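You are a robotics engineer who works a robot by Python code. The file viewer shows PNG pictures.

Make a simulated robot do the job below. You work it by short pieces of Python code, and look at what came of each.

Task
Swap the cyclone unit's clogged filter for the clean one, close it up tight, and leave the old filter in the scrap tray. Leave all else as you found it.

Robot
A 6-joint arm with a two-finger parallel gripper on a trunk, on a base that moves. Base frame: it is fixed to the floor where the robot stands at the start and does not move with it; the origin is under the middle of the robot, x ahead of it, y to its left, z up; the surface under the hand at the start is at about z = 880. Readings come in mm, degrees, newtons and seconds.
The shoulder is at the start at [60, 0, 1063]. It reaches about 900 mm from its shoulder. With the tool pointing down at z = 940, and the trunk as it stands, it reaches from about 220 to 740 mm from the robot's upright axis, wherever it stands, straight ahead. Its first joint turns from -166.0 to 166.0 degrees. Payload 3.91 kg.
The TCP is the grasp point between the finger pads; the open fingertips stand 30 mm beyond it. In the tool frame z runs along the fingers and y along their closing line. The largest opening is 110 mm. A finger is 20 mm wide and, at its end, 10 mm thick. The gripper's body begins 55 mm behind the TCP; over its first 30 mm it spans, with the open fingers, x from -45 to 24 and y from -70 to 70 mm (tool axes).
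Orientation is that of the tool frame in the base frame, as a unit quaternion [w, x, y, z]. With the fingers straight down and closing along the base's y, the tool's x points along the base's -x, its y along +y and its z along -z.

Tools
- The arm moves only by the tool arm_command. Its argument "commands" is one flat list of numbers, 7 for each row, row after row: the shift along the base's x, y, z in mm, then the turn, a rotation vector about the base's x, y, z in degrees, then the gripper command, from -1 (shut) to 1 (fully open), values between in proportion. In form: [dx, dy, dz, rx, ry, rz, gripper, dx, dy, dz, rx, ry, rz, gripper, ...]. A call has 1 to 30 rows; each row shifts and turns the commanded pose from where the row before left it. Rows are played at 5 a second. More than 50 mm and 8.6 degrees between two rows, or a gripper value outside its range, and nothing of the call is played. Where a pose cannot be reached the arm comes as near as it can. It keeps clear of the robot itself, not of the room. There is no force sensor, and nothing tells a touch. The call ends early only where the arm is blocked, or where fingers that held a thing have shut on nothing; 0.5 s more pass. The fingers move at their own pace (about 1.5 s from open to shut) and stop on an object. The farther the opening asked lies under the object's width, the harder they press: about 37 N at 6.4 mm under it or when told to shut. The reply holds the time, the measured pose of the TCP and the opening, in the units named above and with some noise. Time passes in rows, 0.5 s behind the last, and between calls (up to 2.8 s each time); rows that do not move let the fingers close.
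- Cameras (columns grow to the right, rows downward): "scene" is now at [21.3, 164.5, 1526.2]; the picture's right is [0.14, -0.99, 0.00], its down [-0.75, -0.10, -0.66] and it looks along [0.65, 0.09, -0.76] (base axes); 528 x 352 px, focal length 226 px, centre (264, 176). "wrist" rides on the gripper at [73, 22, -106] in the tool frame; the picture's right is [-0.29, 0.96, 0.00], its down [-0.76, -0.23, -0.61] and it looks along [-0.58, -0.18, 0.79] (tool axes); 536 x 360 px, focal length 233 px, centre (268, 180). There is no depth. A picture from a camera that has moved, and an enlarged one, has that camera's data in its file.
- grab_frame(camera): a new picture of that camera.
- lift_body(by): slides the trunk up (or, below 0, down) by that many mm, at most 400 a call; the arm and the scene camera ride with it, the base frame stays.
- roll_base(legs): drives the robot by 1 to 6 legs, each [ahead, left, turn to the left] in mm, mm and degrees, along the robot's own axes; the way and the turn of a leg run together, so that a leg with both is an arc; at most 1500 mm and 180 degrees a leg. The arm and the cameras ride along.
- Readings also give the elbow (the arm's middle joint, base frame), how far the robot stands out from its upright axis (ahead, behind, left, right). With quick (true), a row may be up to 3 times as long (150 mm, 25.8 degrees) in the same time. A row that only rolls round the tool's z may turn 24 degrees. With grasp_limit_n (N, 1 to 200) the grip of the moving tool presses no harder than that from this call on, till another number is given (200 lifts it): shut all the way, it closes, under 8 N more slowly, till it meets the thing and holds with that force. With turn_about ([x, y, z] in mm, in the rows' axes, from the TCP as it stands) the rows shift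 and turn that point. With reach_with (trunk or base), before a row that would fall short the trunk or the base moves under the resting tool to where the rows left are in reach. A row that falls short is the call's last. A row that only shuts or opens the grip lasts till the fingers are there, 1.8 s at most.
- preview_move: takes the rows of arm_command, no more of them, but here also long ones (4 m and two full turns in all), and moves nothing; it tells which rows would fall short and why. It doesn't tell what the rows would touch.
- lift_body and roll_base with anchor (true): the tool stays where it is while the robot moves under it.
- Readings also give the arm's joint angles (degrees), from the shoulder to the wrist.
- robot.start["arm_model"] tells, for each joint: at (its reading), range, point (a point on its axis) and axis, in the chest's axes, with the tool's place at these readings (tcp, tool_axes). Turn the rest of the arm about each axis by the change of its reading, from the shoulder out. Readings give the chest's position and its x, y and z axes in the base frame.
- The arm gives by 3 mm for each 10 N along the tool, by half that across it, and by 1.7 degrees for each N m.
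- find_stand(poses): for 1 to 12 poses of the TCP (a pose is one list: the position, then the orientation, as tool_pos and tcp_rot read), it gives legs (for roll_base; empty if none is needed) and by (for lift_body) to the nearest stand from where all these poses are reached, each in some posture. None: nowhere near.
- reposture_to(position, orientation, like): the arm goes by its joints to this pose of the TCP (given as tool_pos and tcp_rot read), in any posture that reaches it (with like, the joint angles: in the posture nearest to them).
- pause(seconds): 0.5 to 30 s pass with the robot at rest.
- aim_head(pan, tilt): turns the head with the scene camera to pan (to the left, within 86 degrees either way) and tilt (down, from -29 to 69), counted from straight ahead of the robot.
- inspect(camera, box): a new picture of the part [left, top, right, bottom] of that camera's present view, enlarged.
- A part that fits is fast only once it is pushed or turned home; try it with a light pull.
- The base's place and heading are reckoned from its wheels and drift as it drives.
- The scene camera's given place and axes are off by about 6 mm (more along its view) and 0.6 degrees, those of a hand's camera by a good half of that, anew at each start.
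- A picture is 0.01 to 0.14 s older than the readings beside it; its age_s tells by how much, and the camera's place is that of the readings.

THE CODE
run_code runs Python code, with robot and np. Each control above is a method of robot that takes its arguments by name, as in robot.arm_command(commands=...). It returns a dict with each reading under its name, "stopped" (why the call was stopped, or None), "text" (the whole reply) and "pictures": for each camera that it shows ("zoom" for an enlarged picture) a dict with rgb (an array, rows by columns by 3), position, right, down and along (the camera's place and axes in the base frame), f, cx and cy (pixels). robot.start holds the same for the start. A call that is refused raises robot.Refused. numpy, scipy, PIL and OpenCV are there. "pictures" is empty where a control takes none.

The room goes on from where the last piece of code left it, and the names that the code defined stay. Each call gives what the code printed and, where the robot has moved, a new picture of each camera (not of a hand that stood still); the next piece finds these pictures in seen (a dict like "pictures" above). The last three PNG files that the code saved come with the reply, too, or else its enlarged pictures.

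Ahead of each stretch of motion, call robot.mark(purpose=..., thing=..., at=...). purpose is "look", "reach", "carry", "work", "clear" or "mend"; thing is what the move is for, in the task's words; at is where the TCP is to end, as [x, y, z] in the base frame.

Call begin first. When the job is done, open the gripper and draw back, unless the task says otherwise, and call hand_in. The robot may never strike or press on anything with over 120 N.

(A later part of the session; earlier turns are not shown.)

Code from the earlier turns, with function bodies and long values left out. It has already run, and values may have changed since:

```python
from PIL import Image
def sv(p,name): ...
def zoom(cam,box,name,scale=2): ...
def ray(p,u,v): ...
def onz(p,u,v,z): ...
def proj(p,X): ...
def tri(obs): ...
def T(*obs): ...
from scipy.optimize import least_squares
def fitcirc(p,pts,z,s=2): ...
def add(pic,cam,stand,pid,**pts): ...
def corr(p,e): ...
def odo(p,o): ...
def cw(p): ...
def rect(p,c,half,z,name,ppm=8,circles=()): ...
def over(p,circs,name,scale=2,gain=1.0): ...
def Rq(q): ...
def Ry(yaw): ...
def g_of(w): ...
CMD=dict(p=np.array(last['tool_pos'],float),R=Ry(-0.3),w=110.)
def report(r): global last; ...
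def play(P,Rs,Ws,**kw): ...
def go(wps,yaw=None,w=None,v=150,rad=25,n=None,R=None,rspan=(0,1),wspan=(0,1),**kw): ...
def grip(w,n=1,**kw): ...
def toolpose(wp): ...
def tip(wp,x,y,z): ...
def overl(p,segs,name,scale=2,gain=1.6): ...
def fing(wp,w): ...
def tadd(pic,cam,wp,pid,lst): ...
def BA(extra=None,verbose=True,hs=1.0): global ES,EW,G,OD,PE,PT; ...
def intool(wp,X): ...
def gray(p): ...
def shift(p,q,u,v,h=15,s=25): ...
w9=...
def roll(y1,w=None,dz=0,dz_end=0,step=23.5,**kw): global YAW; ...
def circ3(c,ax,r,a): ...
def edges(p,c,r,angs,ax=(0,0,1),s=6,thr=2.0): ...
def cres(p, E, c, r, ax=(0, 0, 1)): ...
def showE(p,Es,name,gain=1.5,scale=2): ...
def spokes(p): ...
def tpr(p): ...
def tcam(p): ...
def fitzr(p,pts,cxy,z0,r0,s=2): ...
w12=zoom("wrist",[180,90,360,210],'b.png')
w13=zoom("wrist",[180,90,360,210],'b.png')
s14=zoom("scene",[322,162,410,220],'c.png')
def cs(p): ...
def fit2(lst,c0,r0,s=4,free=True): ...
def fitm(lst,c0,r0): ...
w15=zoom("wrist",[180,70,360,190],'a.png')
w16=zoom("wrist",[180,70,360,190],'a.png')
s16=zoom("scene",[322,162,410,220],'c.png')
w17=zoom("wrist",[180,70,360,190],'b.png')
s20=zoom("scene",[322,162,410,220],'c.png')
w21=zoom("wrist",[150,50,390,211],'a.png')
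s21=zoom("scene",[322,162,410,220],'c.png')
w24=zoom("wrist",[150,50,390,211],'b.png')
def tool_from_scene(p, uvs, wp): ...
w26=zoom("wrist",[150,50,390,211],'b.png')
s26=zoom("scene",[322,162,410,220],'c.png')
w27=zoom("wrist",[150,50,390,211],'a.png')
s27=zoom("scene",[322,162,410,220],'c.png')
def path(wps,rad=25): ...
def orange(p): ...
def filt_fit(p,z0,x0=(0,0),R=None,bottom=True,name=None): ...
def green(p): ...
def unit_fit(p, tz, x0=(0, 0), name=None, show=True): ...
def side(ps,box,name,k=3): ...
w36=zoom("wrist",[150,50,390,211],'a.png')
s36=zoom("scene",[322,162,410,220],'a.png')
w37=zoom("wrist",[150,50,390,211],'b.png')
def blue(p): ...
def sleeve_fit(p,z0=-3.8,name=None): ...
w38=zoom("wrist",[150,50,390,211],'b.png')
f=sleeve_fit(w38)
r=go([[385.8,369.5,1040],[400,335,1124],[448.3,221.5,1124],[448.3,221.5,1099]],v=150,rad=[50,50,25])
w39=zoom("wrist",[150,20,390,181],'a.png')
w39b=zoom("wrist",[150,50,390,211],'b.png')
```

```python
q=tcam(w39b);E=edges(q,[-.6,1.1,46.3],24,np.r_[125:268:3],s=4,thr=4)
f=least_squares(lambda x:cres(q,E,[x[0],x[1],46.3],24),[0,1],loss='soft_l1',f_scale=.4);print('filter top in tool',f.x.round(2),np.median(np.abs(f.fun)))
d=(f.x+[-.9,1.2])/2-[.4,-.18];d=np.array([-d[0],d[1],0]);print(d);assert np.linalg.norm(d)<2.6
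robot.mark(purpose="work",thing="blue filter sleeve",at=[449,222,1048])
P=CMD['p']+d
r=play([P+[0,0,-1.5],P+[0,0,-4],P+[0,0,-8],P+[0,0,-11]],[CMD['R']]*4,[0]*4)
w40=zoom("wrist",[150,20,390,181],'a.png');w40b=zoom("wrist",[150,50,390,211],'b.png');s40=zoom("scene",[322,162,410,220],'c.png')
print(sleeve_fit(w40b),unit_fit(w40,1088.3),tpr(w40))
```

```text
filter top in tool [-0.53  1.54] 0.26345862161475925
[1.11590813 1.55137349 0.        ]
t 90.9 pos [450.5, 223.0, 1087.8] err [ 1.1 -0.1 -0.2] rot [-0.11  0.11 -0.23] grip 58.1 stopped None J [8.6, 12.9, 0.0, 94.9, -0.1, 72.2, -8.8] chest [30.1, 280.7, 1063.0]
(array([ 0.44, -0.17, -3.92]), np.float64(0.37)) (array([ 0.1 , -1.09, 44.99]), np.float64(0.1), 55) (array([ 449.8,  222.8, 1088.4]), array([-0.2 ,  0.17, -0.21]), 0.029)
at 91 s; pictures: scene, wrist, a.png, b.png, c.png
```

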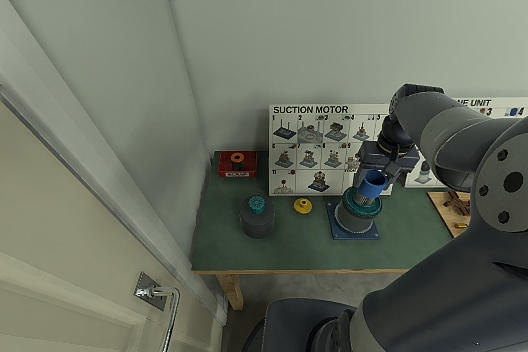

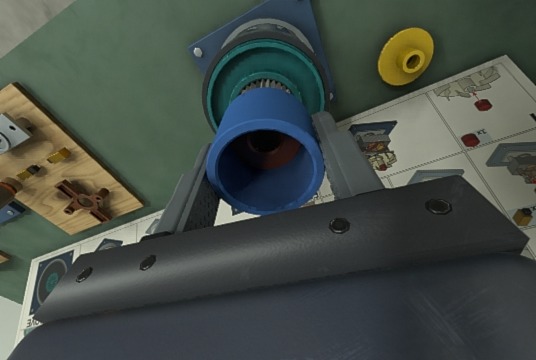

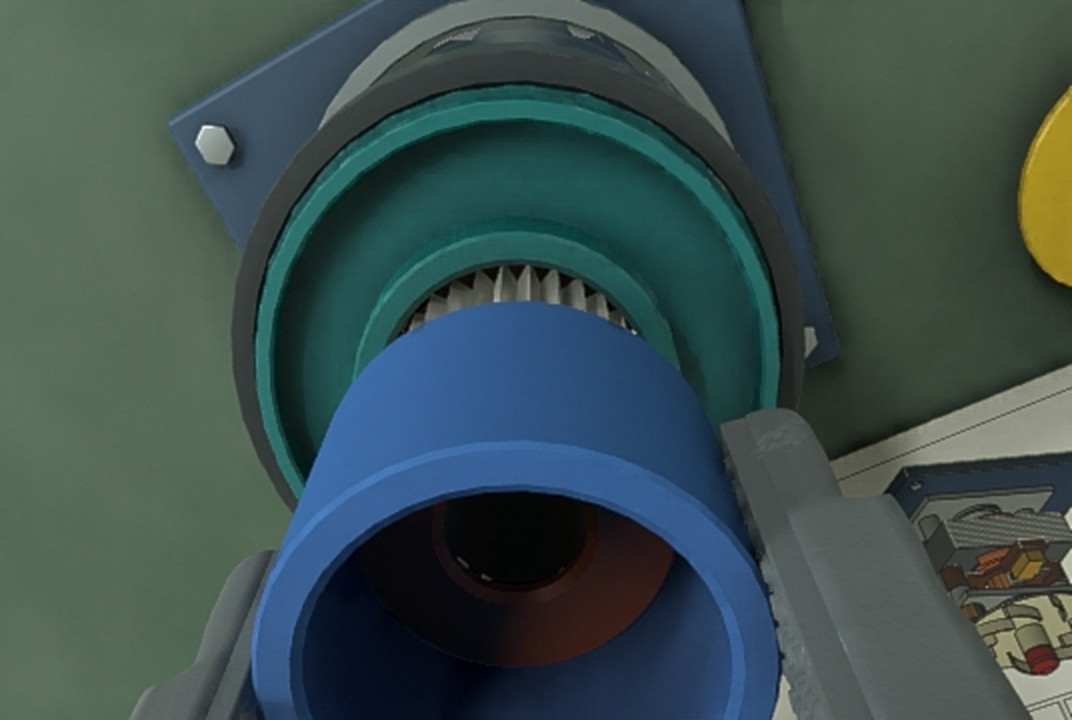

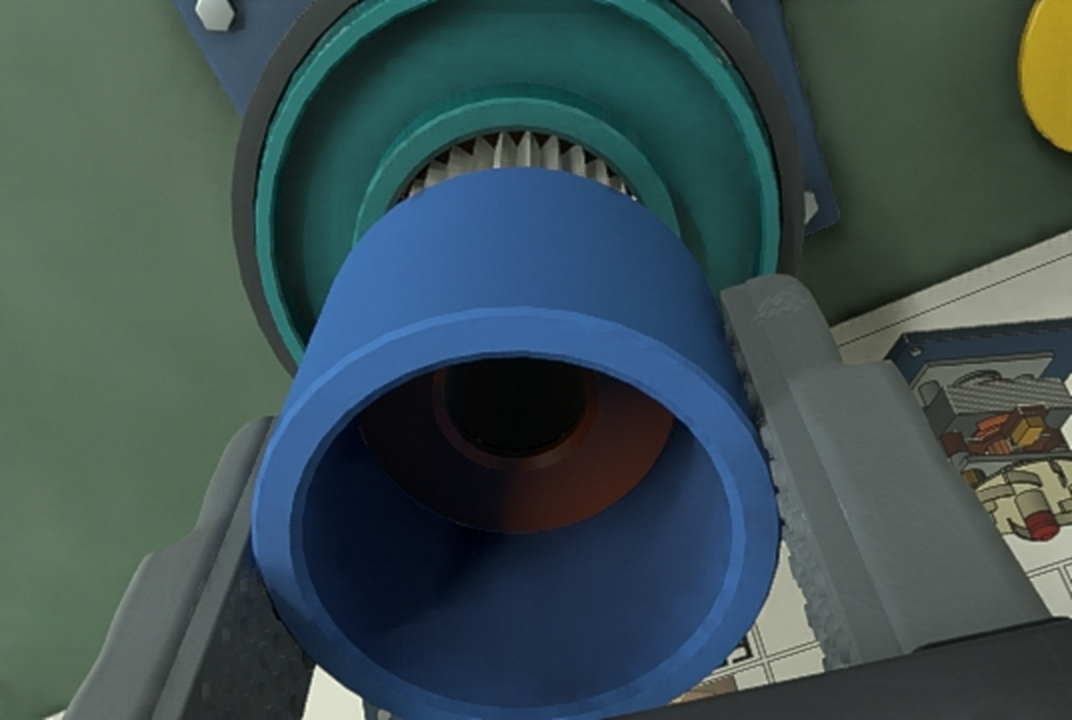

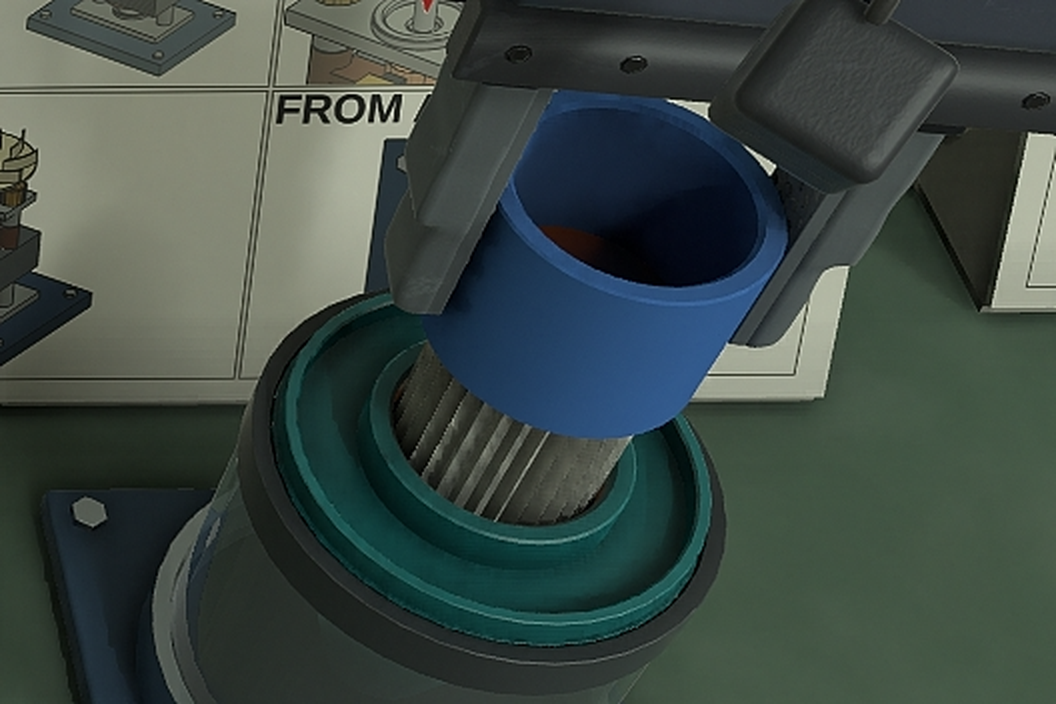

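```python
r=go([[449.2,222.1,1080],[449.0,221.9,1044.5]],n=6,rad=3)
w41=zoom("wrist",[150,50,390,211],'b.png');s41=zoom("scene",[322,162,410,220],'c.png')
print('sleeve',sleeve_fit(w41),'unit',unit_fit(w41,1047.8),'filter',filt_fit(w41,-6,R=24,bottom=False),tpr(w41))
print('ref sleeve',sleeve_fit(w21),'unit',unit_fit(w21,1048.4),'filter',filt_fit(w21,-6,R=24,bottom=False))
side([s21,s41],(330,200,750,660),'a.png',3)
```

```text
t 92.4 pos [448.3, 222.8, 1047.2] err [-0.7  0.9  2.7] rot [ 0.    0.11 -0.23] grip 58.1 stopped None J [8.8, 15.8, 0.0, 99.0, -0.1, 65.2, -9.0] chest [29.6, 280.9, 1063.3]
sleeve (array([ 0.5 , -0.14, -4.  ]), np.float64(0.3)) unit (array([-0.64, -0.22, 44.97]), np.float64(0.21), 55) filter (array([ 0.05, -0.32, -5.79, 24.  ,  0.  ,  0.  ]), np.float64(0.37), 0) (array([ 448.1,  222.9, 1048.3]), array([-0.11,  0.1 , -0.15]), 0.038)
ref sleeve (array([-0.24, -0.2 , -4.55]), np.float64(0.27)) unit (array([-1.27, -0.36, 45.33]), np.float64(0.16), 55) filter (array([-0.48, -0.24, -6.68, 24.  ,  0.  ,  0.  ]), np.float64(0.39), 0)
at 92 s; pictures: scene, wrist, b.png, c.png, a.png
```

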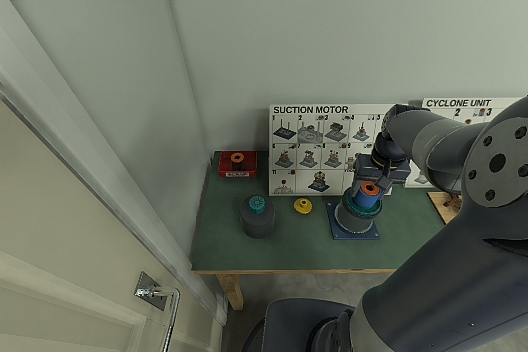

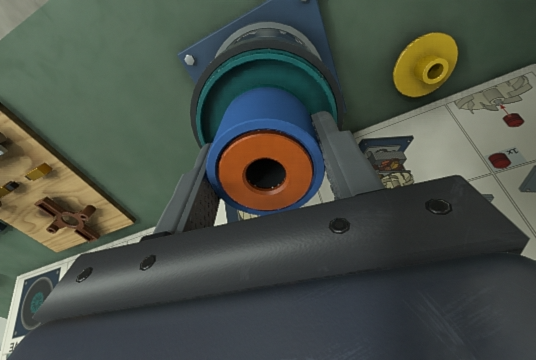

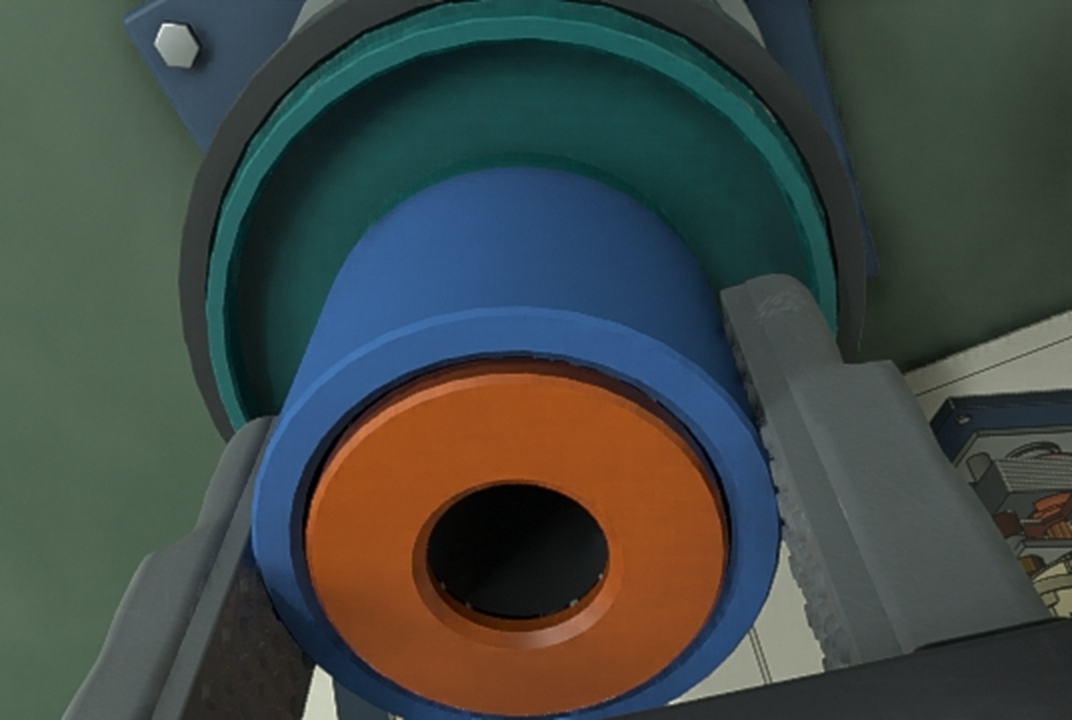

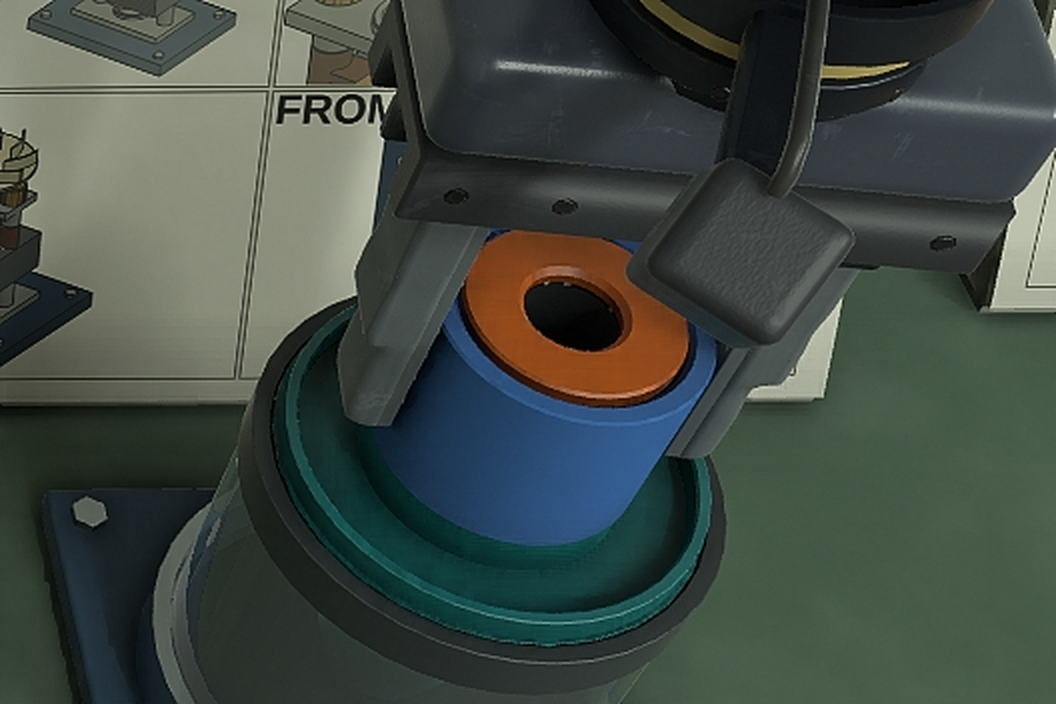

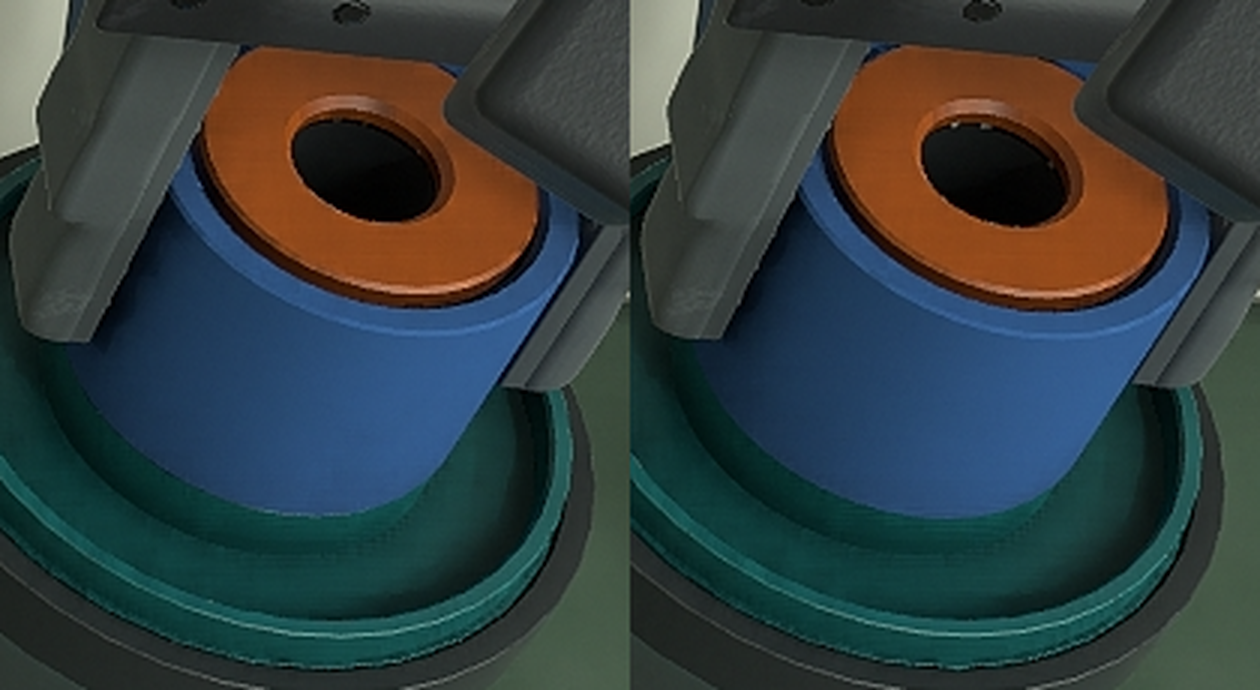

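```python
robot.mark(purpose="clear",thing="blue filter sleeve",at=[449,222,1048])
r=play([[449.1,221.8,1047.4]]*3,[CMD['R']]*3,[0,0,75])
w42=zoom("wrist",[150,50,390,211],'a.png');s42=zoom("scene",[322,162,410,220],'a.png')
print('sleeve',sleeve_fit(w42),'unit',unit_fit(w42,1047.8),'filter',filt_fit(w42,-6,R=24,bottom=False),shift(s20,s42,575,320,20,8))
robot.mark(purpose="reach",thing="yellow filter cap",at=[476,376,929])
r=go([[449.1,221.8,1112],[456,290,1112],[475.5,375.6,1055],[475.5,375.6,952]],w=40,v=160,rad=[25,35,50],wspan=(.25,.8))
w43=zoom("wrist",[180,70,360,190],'b.png')
def yellow(p):
    q=dict(p);im=p['rgb'].astype(float);t=np.clip((np.minimum(im[...,0],im[...,1]*1.15)-im[...,2])/(im.sum(2)+20)*500,0,255);q['rgb']=np.repeat(t[...,None],3,2);return q
def cap_fit(p,z0,x0=(0,0),name=None):
    # z0: depth of the disc in the tool frame (taken as known)
    q=tcam(p);x=np.array([*x0,29.])
    for s in (10,3):
        E=edges(q,[x[0],x[1],z0],x[2],np.r_[-70:85:3],s=s,thr=5)
        f=least_squares(lambda x:cres(q,E,[x[0],x[1],z0],x[2]),x,loss='soft_l1',f_scale=.5);x=f.x
    if name:showE(q,[E],name,gain=1.2)
    return x.round(2),np.median(np.abs(f.fun)).round(2)
print('ref',cap_fit(w17,34.3),'now',cap_fit(w43,34.3+952.2-929.4,name='b.png'),tpr(w43))
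```

```text
t 93.3 pos [450.3, 223.0, 1047.6] err [1.2 1.2 0.2] rot [-0.11  0.11 -0.23] grip 75.2 stopped None J [8.8, 15.9, 0.0, 98.9, -0.2, 65.3, -9.0] chest [30.2, 280.7, 1063.0]
sleeve (array([ 0.95, -0.49, -4.56]), np.float64(0.52)) unit (array([-0.  , -0.07, 45.1 ]), np.float64(0.2), 54) filter (array([ 0.35, -0.47, -5.76, 24.  ,  0.  ,  0.  ]), np.float64(0.66), 0) [-1.07  3.79  0.97]
t 96.0 pos [473.9, 376.4, 952.5] err [-1.6  0.8  0.5] rot [ 0.    0.   -0.23] grip 40.2 stopped None J [-14.3, 29.6, 0.0, 99.7, 0.0, 50.7, 14.0] chest [30.3, 281.1, 1063.0]
ref (array([ 0.49,  0.14, 28.8 ]), np.float64(0.42)) now (array([-1.73,  0.83, 28.88]), np.float64(0.72)) (array([474.7, 375.3, 952.4]), array([ 0.03,  0.13, -0.12]), 0.038)
at 96 s; pictures: scene, wrist, a.png, b.png
```

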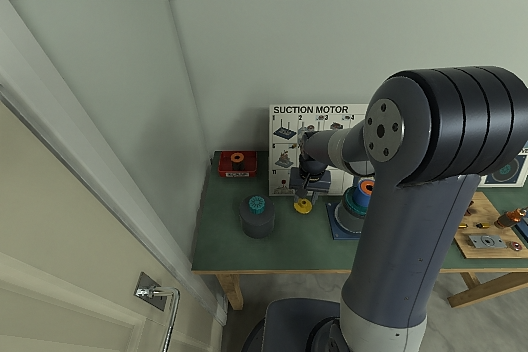

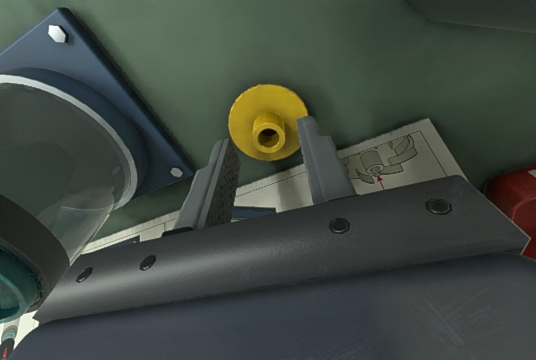

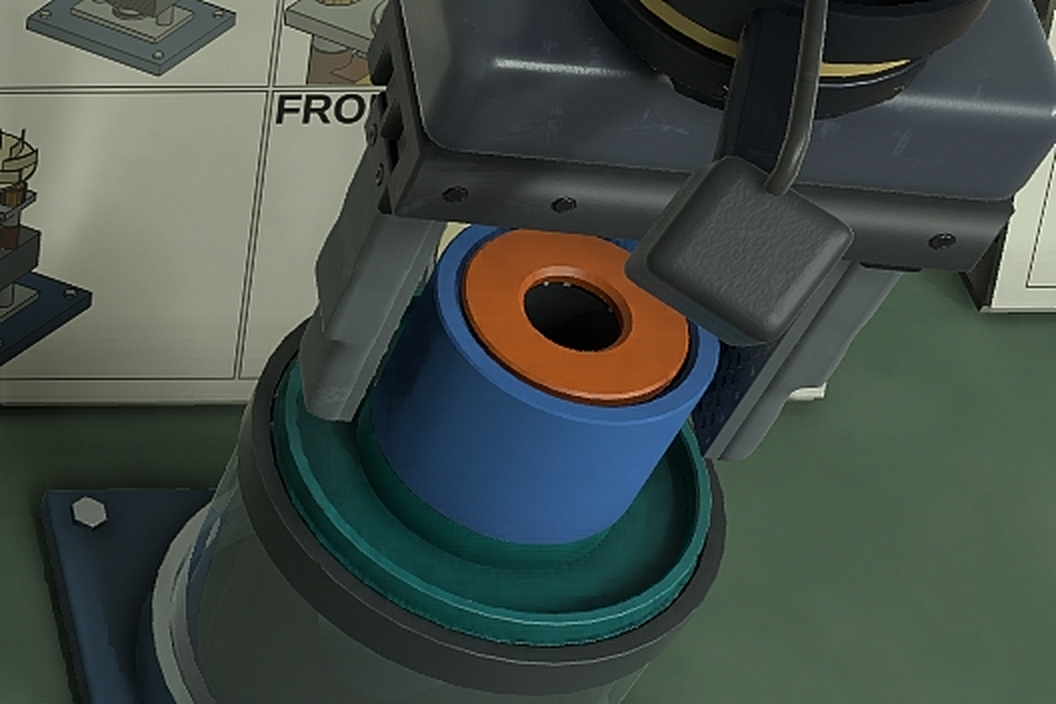

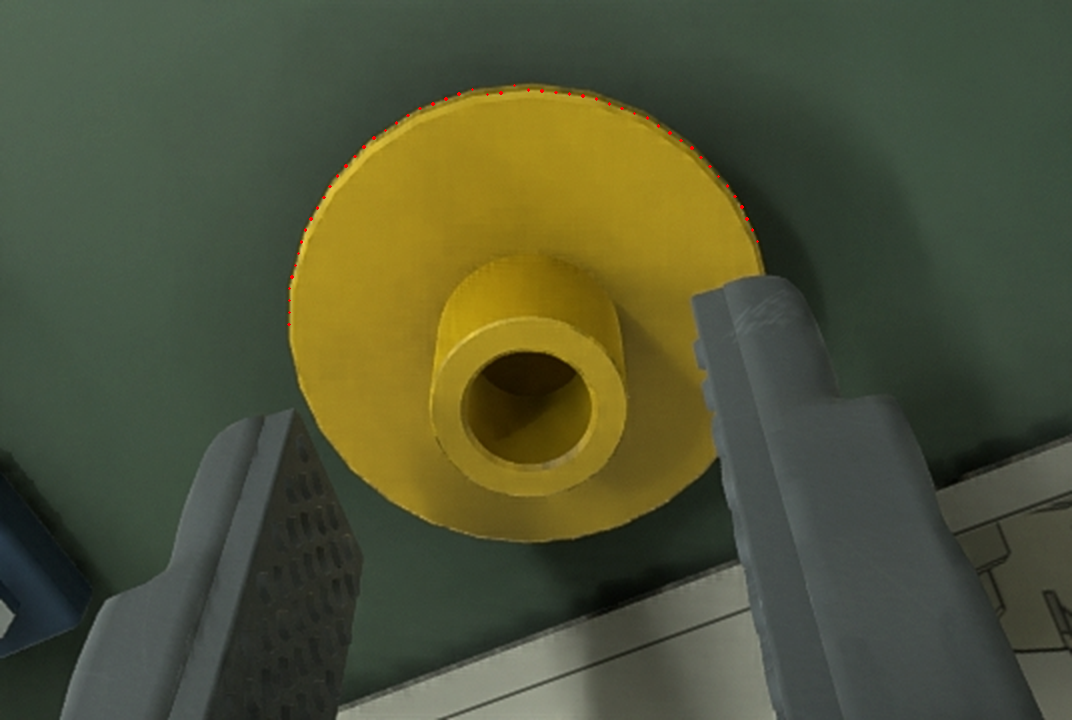

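```python
r=go([477.0,376.0,929.5],w=29,n=3)
w44=zoom("wrist",[180,70,360,190],'a.png');print(cap_fit(w44,34.5),shift(w17,w44,513,445,20))
r=grip(0,grasp_limit_n=200)
w45=zoom("wrist",[180,70,360,190],'a.png');sh=shift(w17,w45,513,445,20);print(cap_fit(w45,34.5),sh,shift(w17,w45,515,138,20))
if 19<r['grip_width']<23 and np.abs(sh[:2]).max()<16:
    robot.mark(purpose="carry",thing="yellow filter cap",at=[448,222,1089.5])
    r=go([[477,376,1045],[470,340,1132],[448.2,222,1132],[448.2,222,1108]],v=150,rad=[50,50,25])
    w46=zoom("wrist",[150,20,390,181],'a.png');w46b=zoom("wrist",[180,60,360,180],'b.png');w46c=zoom("wrist",[180,70,360,190],'a.png');s46=zoom("scene",[322,162,410,220],'c.png')
    print(cap_fit(w46c,34.5),shift(w17,w46c,513,445,20),shift(w17,w46c,515,138,20),unit_fit(w46,1108.3,name='a.png'),tpr(w46))
```

```text
t 97.0 pos [478.2, 375.0, 930.0] err [ 1.2 -1.   0.5] rot [ 0.    0.11 -0.23] grip 29.1 stopped None J [-14.1, 32.7, 0.0, 100.0, -0.1, 47.4, 13.9] chest [30.4, 281.0, 1063.0]
(array([ 2.41,  1.8 , 28.24]), np.float64(0.46)) [ 14.12 -26.42   0.99]
t 97.5 pos [478.5, 375.1, 929.6] err [ 1.5 -0.9  0.1] rot [-0.11  0.11 -0.23] grip 20.7 stopped None J [-14.1, 32.8, 0.0, 99.9, -0.2, 47.5, 13.9] chest [30.4, 281.1, 1063.0]
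(array([ 9.500e-01, -1.000e-02,  2.901e+01]), np.float64(0.78)) [ -3.87 -13.04   0.99] [ -7.1  -12.28   0.96]
t 100.3 pos [446.3, 223.1, 1109.3] err [-1.9  1.1  1.3] rot [-0.11  0.11 -0.23] grip 20.7 stopped None J [8.8, 11.5, 0.0, 92.6, -0.2, 76.0, -9.1] chest [30.1, 280.7, 1063.0]
(array([ 1.77,  0.28, 28.68]), np.float64(0.26)) [ -3.58 -12.83   0.99] [ -7.26 -12.63   0.96] (array([-1.03,  0.49, 44.59]), np.float64(0.17), 55) (array([ 447.3,  221.3, 1110.6]), array([-0.18,  0.16, -0.1 ]), 0.034)
at 100 s; pictures: scene, wrist, b.png, c.png, a.png
```

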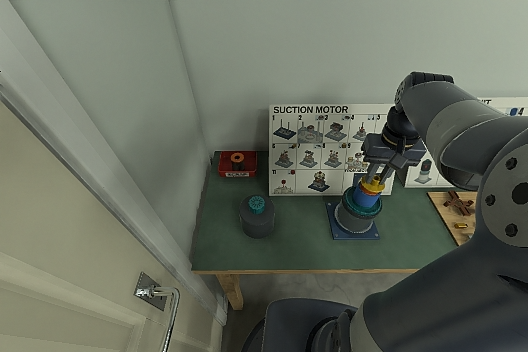

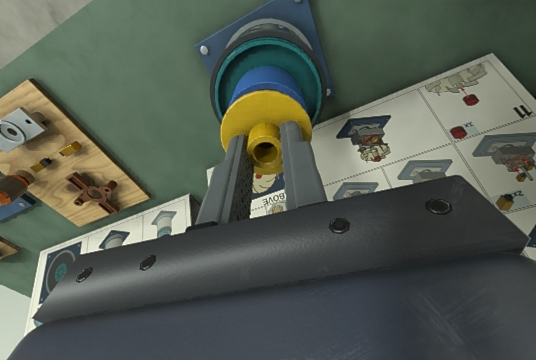

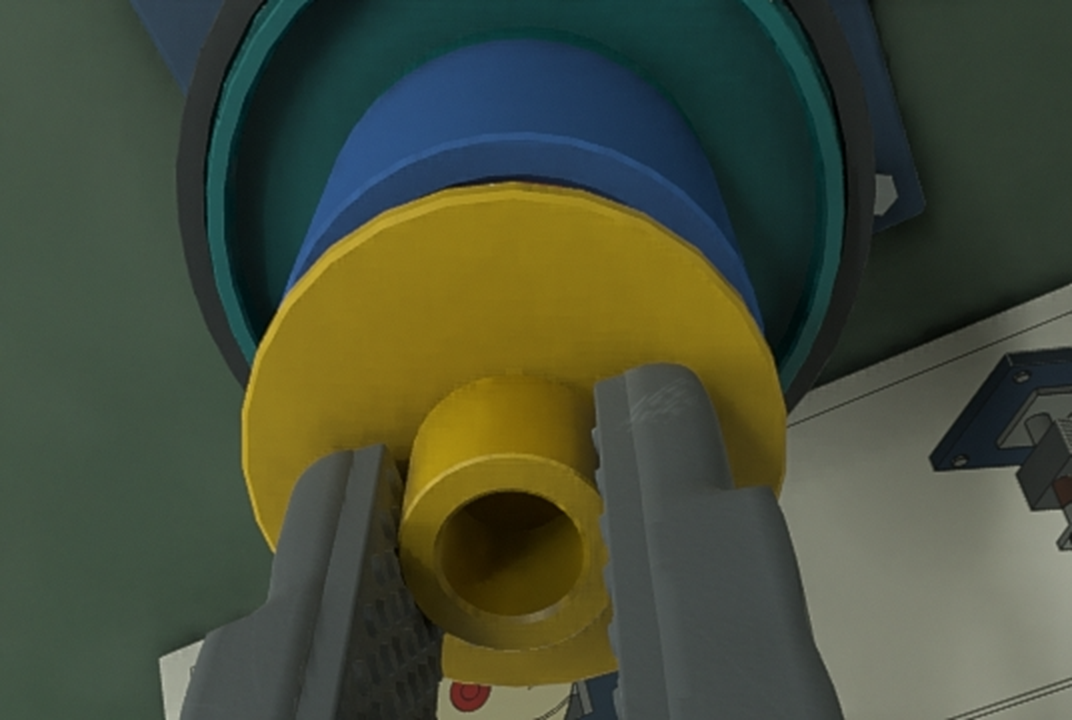

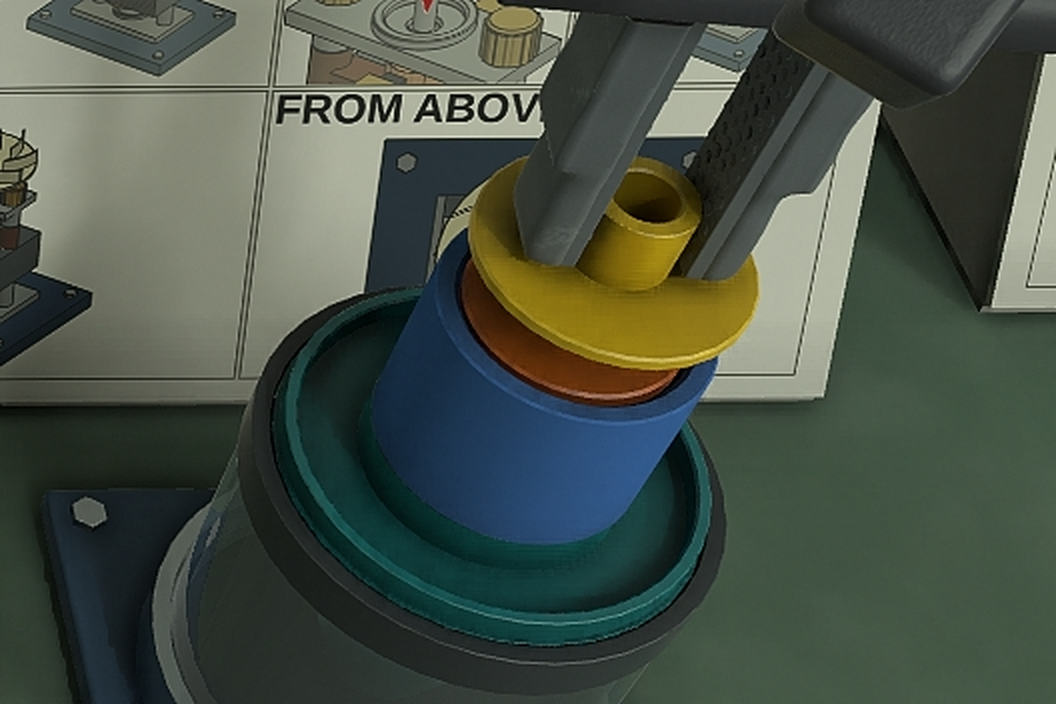

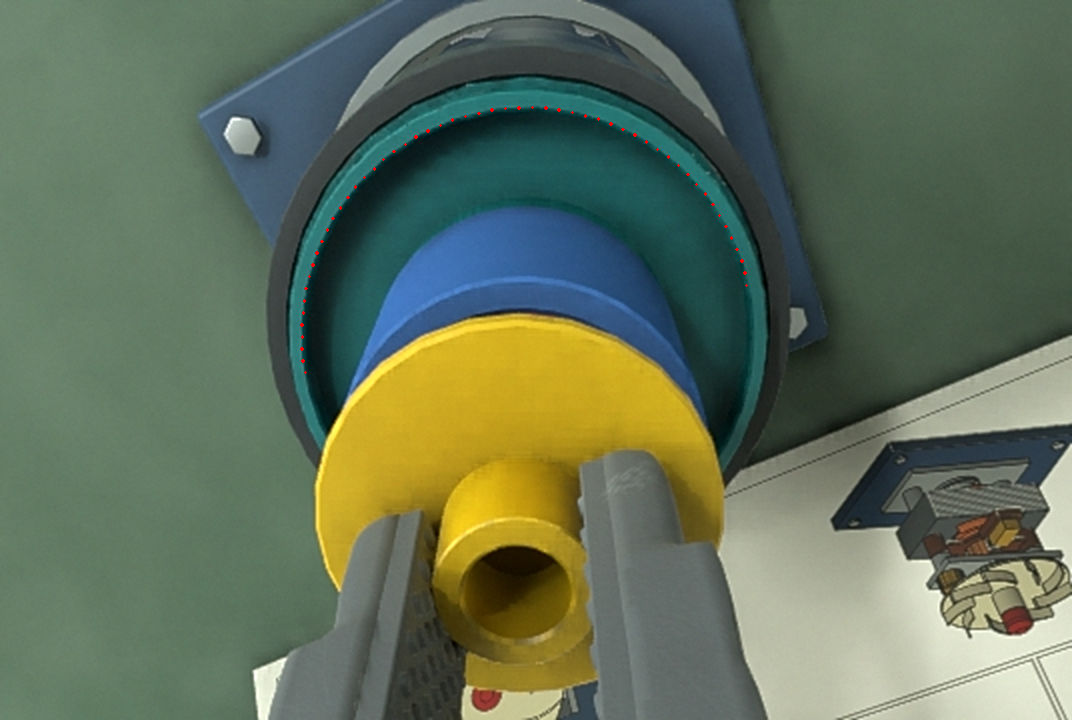

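```python
robot.mark(purpose="work",thing="yellow filter cap",at=[450,222,1089.5])
P=np.array([450.2,221.9,0])
r=play([P+[0,0,z] for z in (1107,1105,1102,1099)],[CMD['R']]*4,[0]*4)
w47=zoom("wrist",[150,20,390,181],'a.png');w47c=zoom("wrist",[180,70,360,190],'b.png')
e=(r['tool_pos'][2]+toolpose(w47)[0][2])/2-1099
sh=shift(w46c,w47c,510,432,20);print(e,sh,unit_fit(w47,1099+e))
if e<2 and np.abs(sh[:2]).max()<4:
    r=go(P+[0,0,1085.5],n=3)
    w48=zoom("wrist",[150,20,390,181],'a.png');w48c=zoom("wrist",[180,70,360,190],'b.png');print(shift(w46c,w48c,510,432,20),tpr(w48),unit_fit(w48,1089.7))
s48=zoom("scene",[322,162,410,220],'c.png')
side([s16,s48],(330,150,750,610),'a.png',3)
```

```text
t 101.5 pos [450.5, 222.2, 1100.4] err [0.3 0.3 1.4] rot [-0.11  0.23 -0.23] grip 20.7 stopped None J [8.7, 12.4, 0.0, 93.3, -0.2, 74.5, -9.0] chest [30.1, 280.7, 1063.0]
1.3088496281663993 [ 0.07 -0.01  1.  ] (array([ 1.12, -0.06, 44.92]), np.float64(0.08), 55)
t 102.3 pos [450.4, 221.9, 1090.8] err [0.2 0.  5.3] rot [-0.11  0.11 -0.23] grip 20.7 stopped None J [8.8, 13.1, 0.0, 94.2, -0.2, 72.7, -9.0] chest [29.5, 280.7, 1063.3]
[0.02 0.07 1.  ] (array([ 450. ,  220.1, 1090. ]), array([-0.26,  0.31, -0.22]), 0.025) (array([ 1.22, -0.61, 43.32]), np.float64(0.99), 29)
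at 102 s; pictures: scene, wrist, b.png, c.png, a.png
```

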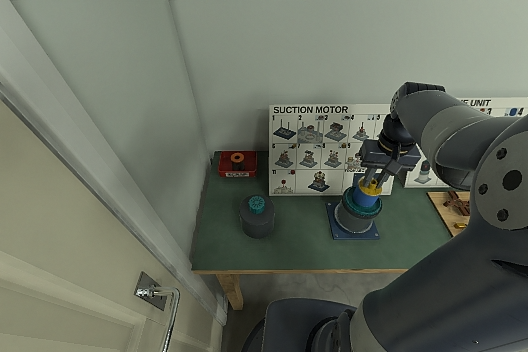

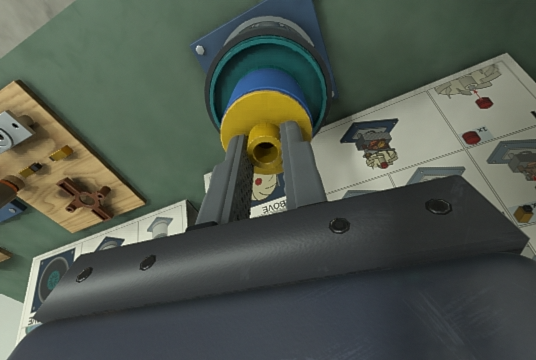

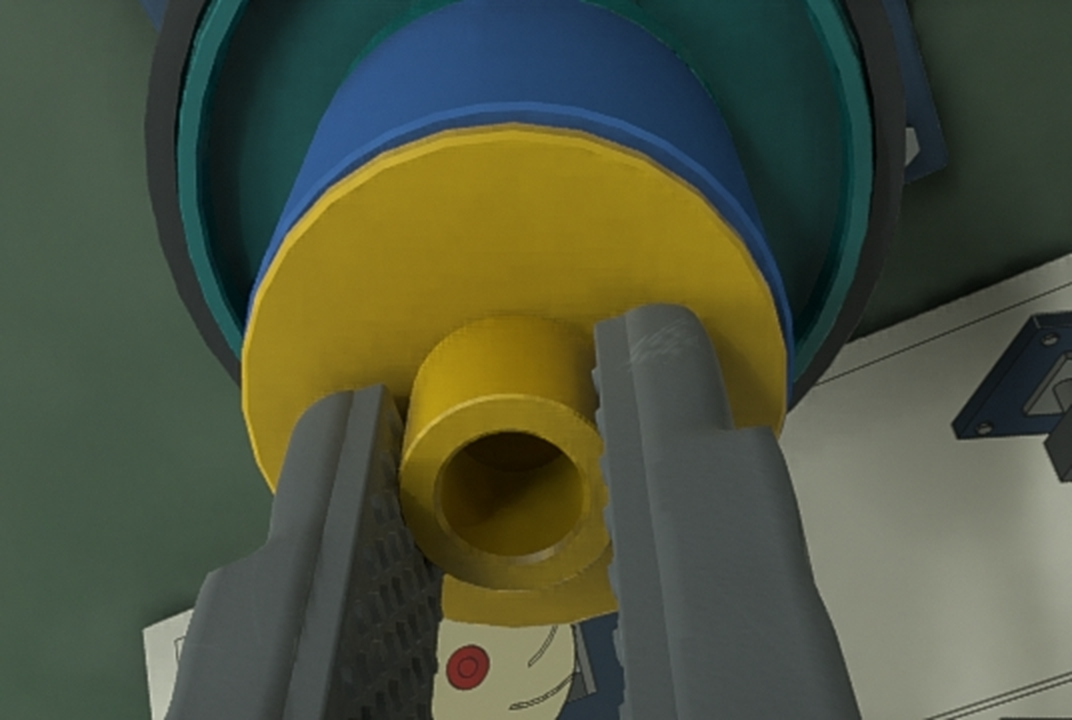

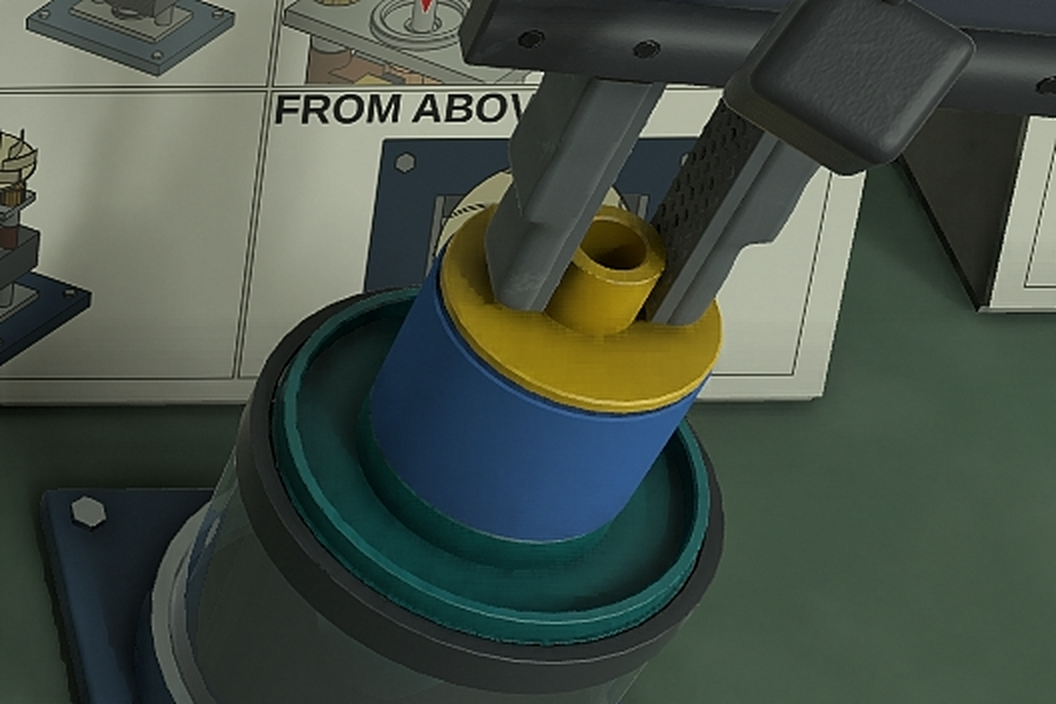

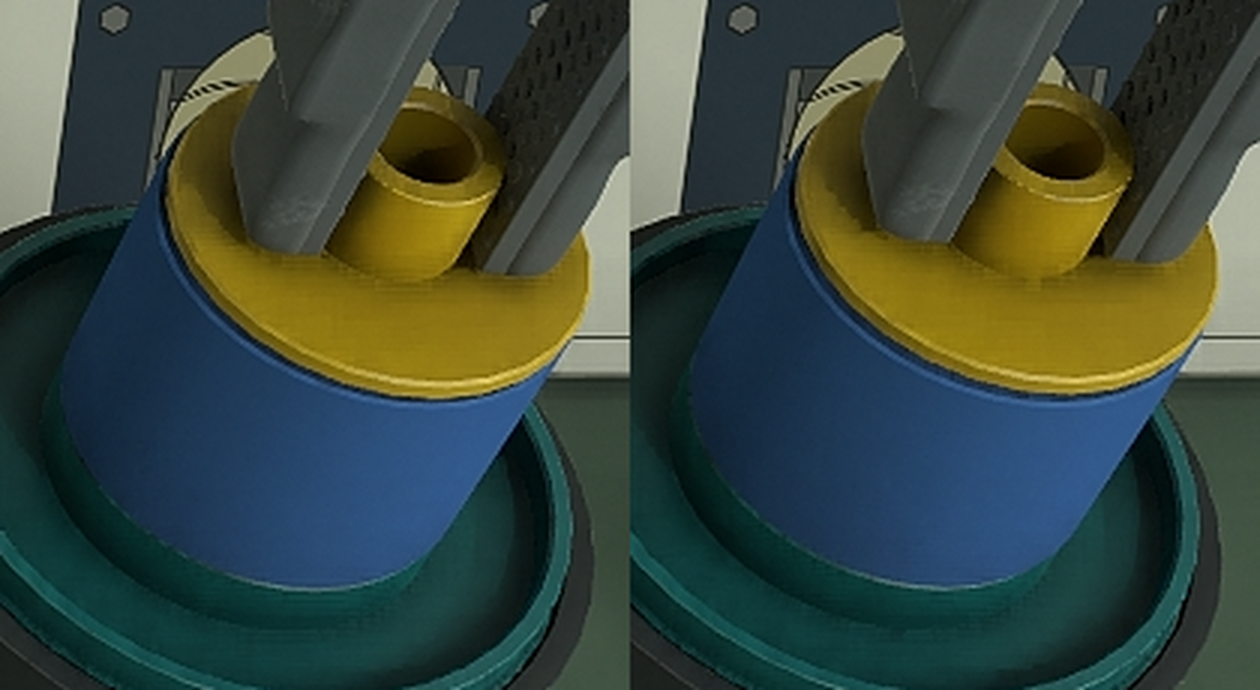

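```python
robot.mark(purpose="clear",thing="yellow filter cap",at=[450,222,1090])
r=play([P+[0,0,1089.4]]*3,[CMD['R']]*3,[0,0,40])
robot.mark(purpose="reach",thing="cyclone unit's cover",at=[400.5,515.5,1006.5])
r=go([[450.2,221.9,1135],[412,440,1130],[400.2,515,1085],[400.2,515,1006.3]],yaw=45,w=62,v=160,rad=[25,70,35],rspan=(.12,.8),wspan=(.1,.6));YAW=45.
w49=zoom("wrist",[180,90,360,210],'b.png')
def knob_fit(p):
    C=spokes(p);q=tcam(p)
    if len(C)!=12:return None
    def at(dz):
        P=np.array([onz(q,u,v,dz) for u,v in C]);c=P.mean(0);return c,np.linalg.norm(P-c,axis=1).mean(),np.degrees(np.angle(np.exp(12j*np.arctan2(*(P-c)[:,1::-1].T)).mean()))/12
    a,b=at(5)[1],at(15)[1];dz=5+10*(11.565-a)/(b-a);c,_,an=at(dz)
    return np.r_[c,an].round(2)
print(knob_fit(w4),knob_fit(w9),knob_fit(w12),knob_fit(w13),'now',knob_fit(w49),tpr(w49))
```

```text
t 103.2 pos [450.9, 222.4, 1090.5] err [0.7 0.5 1.1] rot [-0.23  0.23 -0.23] grip 40.5 stopped None J [8.7, 13.1, 0.0, 94.2, -0.3, 72.8, -9.0] chest [30.1, 280.7, 1063.0]
t 106.5 pos [399.4, 515.8, 1005.7] err [-0.8  0.8 -0.6] rot [-0.35  0.12 44.77] grip 62.1 stopped None J [-37.8, 23.2, 0.0, 97.8, -0.2, 59.1, -7.2] chest [30.1, 281.3, 1063.0]
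[ 0.16 -0.02  7.37 -7.74] [ -0.28   0.03   7.   -12.  ] [ 0.22 -0.05 11.04 -2.55] [ 0.62  0.24  8.44 -2.52] now [-0.42 -1.21  6.93 -2.42] (array([ 399.4,  517.4, 1005.1]), array([-0.37,  0.16, 44.63]), 0.022)
at 106 s; pictures: scene, wrist, b.png
```

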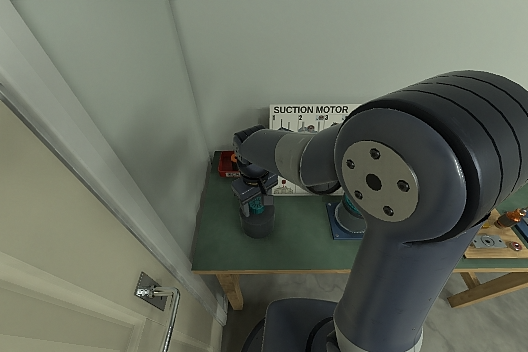

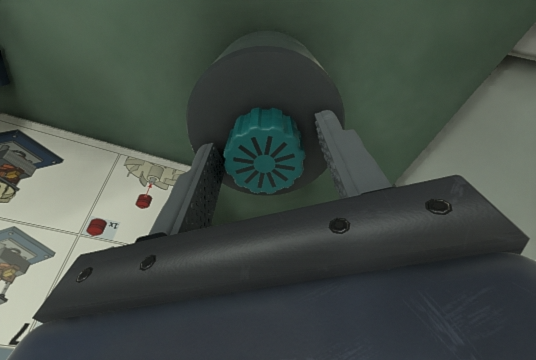

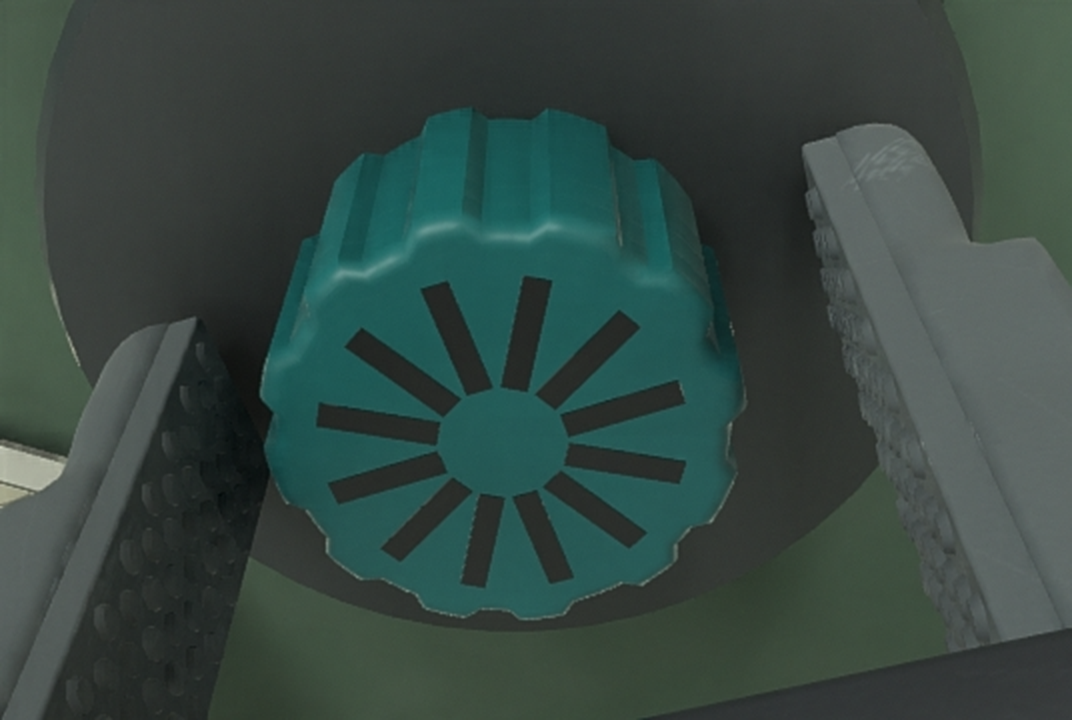

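```python
r=play([CMD['p']+[.7,-.35,0]]*2,[CMD['R']]*2,[51,0])
w50=zoom("wrist",[180,90,360,210],'b.png');k=knob_fit(w50);print(k,tpr(w50))
assert 41<r['grip_width']<45 and abs(k[0])<1.5
robot.mark(purpose="carry",thing="cyclone unit's cover",at=[449,222,1126])
r=go([[400.9,514.7,1110],[418,400,1230],[448.8,221.7,1230],[448.8,221.7,1136]],yaw=158,v=125,rad=[90,80,22],rspan=(.05,.85));YAW=158.
w51=zoom("wrist",[180,90,360,210],'b.png');print(knob_fit(w51),tpr(w51))
w51A=zoom("wrist",[190,0,340,100],'b.png');s51=zoom("scene",[325,175,413,233],'c.png');s51F=zoom("scene",[315,150,447,238],'a.png')
```

```text
t 108.0 pos [400.0, 516.1, 1005.8] err [-0.9  1.5 -0.5] rot [-0.12  0.12 44.77] grip 43.1 stopped None J [-37.5, 23.2, 0.0, 97.7, 0.0, 59.1, -7.6] chest [30.1, 281.3, 1063.1]
[-0.74 -0.03  7.53 -2.49] (array([ 401. ,  515.7, 1005.4]), array([-0.07,  0.19, 44.79]), 0.031)
t 113.1 pos [450.2, 222.7, 1136.6] err [1.4 1.  0.6] rot [ -0.    -0.16 157.85] grip 43.1 stopped None J [8.9, 10.6, 0.0, 88.9, 0.1, 80.6, -167.2] chest [30.1, 280.7, 1063.0]
[-0.49  0.07  7.25 -2.49] (array([ 449.5,  222.2, 1136.4]), array([ 6.0000e-02, -1.0000e-01,  1.5778e+02]), 0.024)
at 113 s; pictures: scene, wrist, b.png, c.png, a.png
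```

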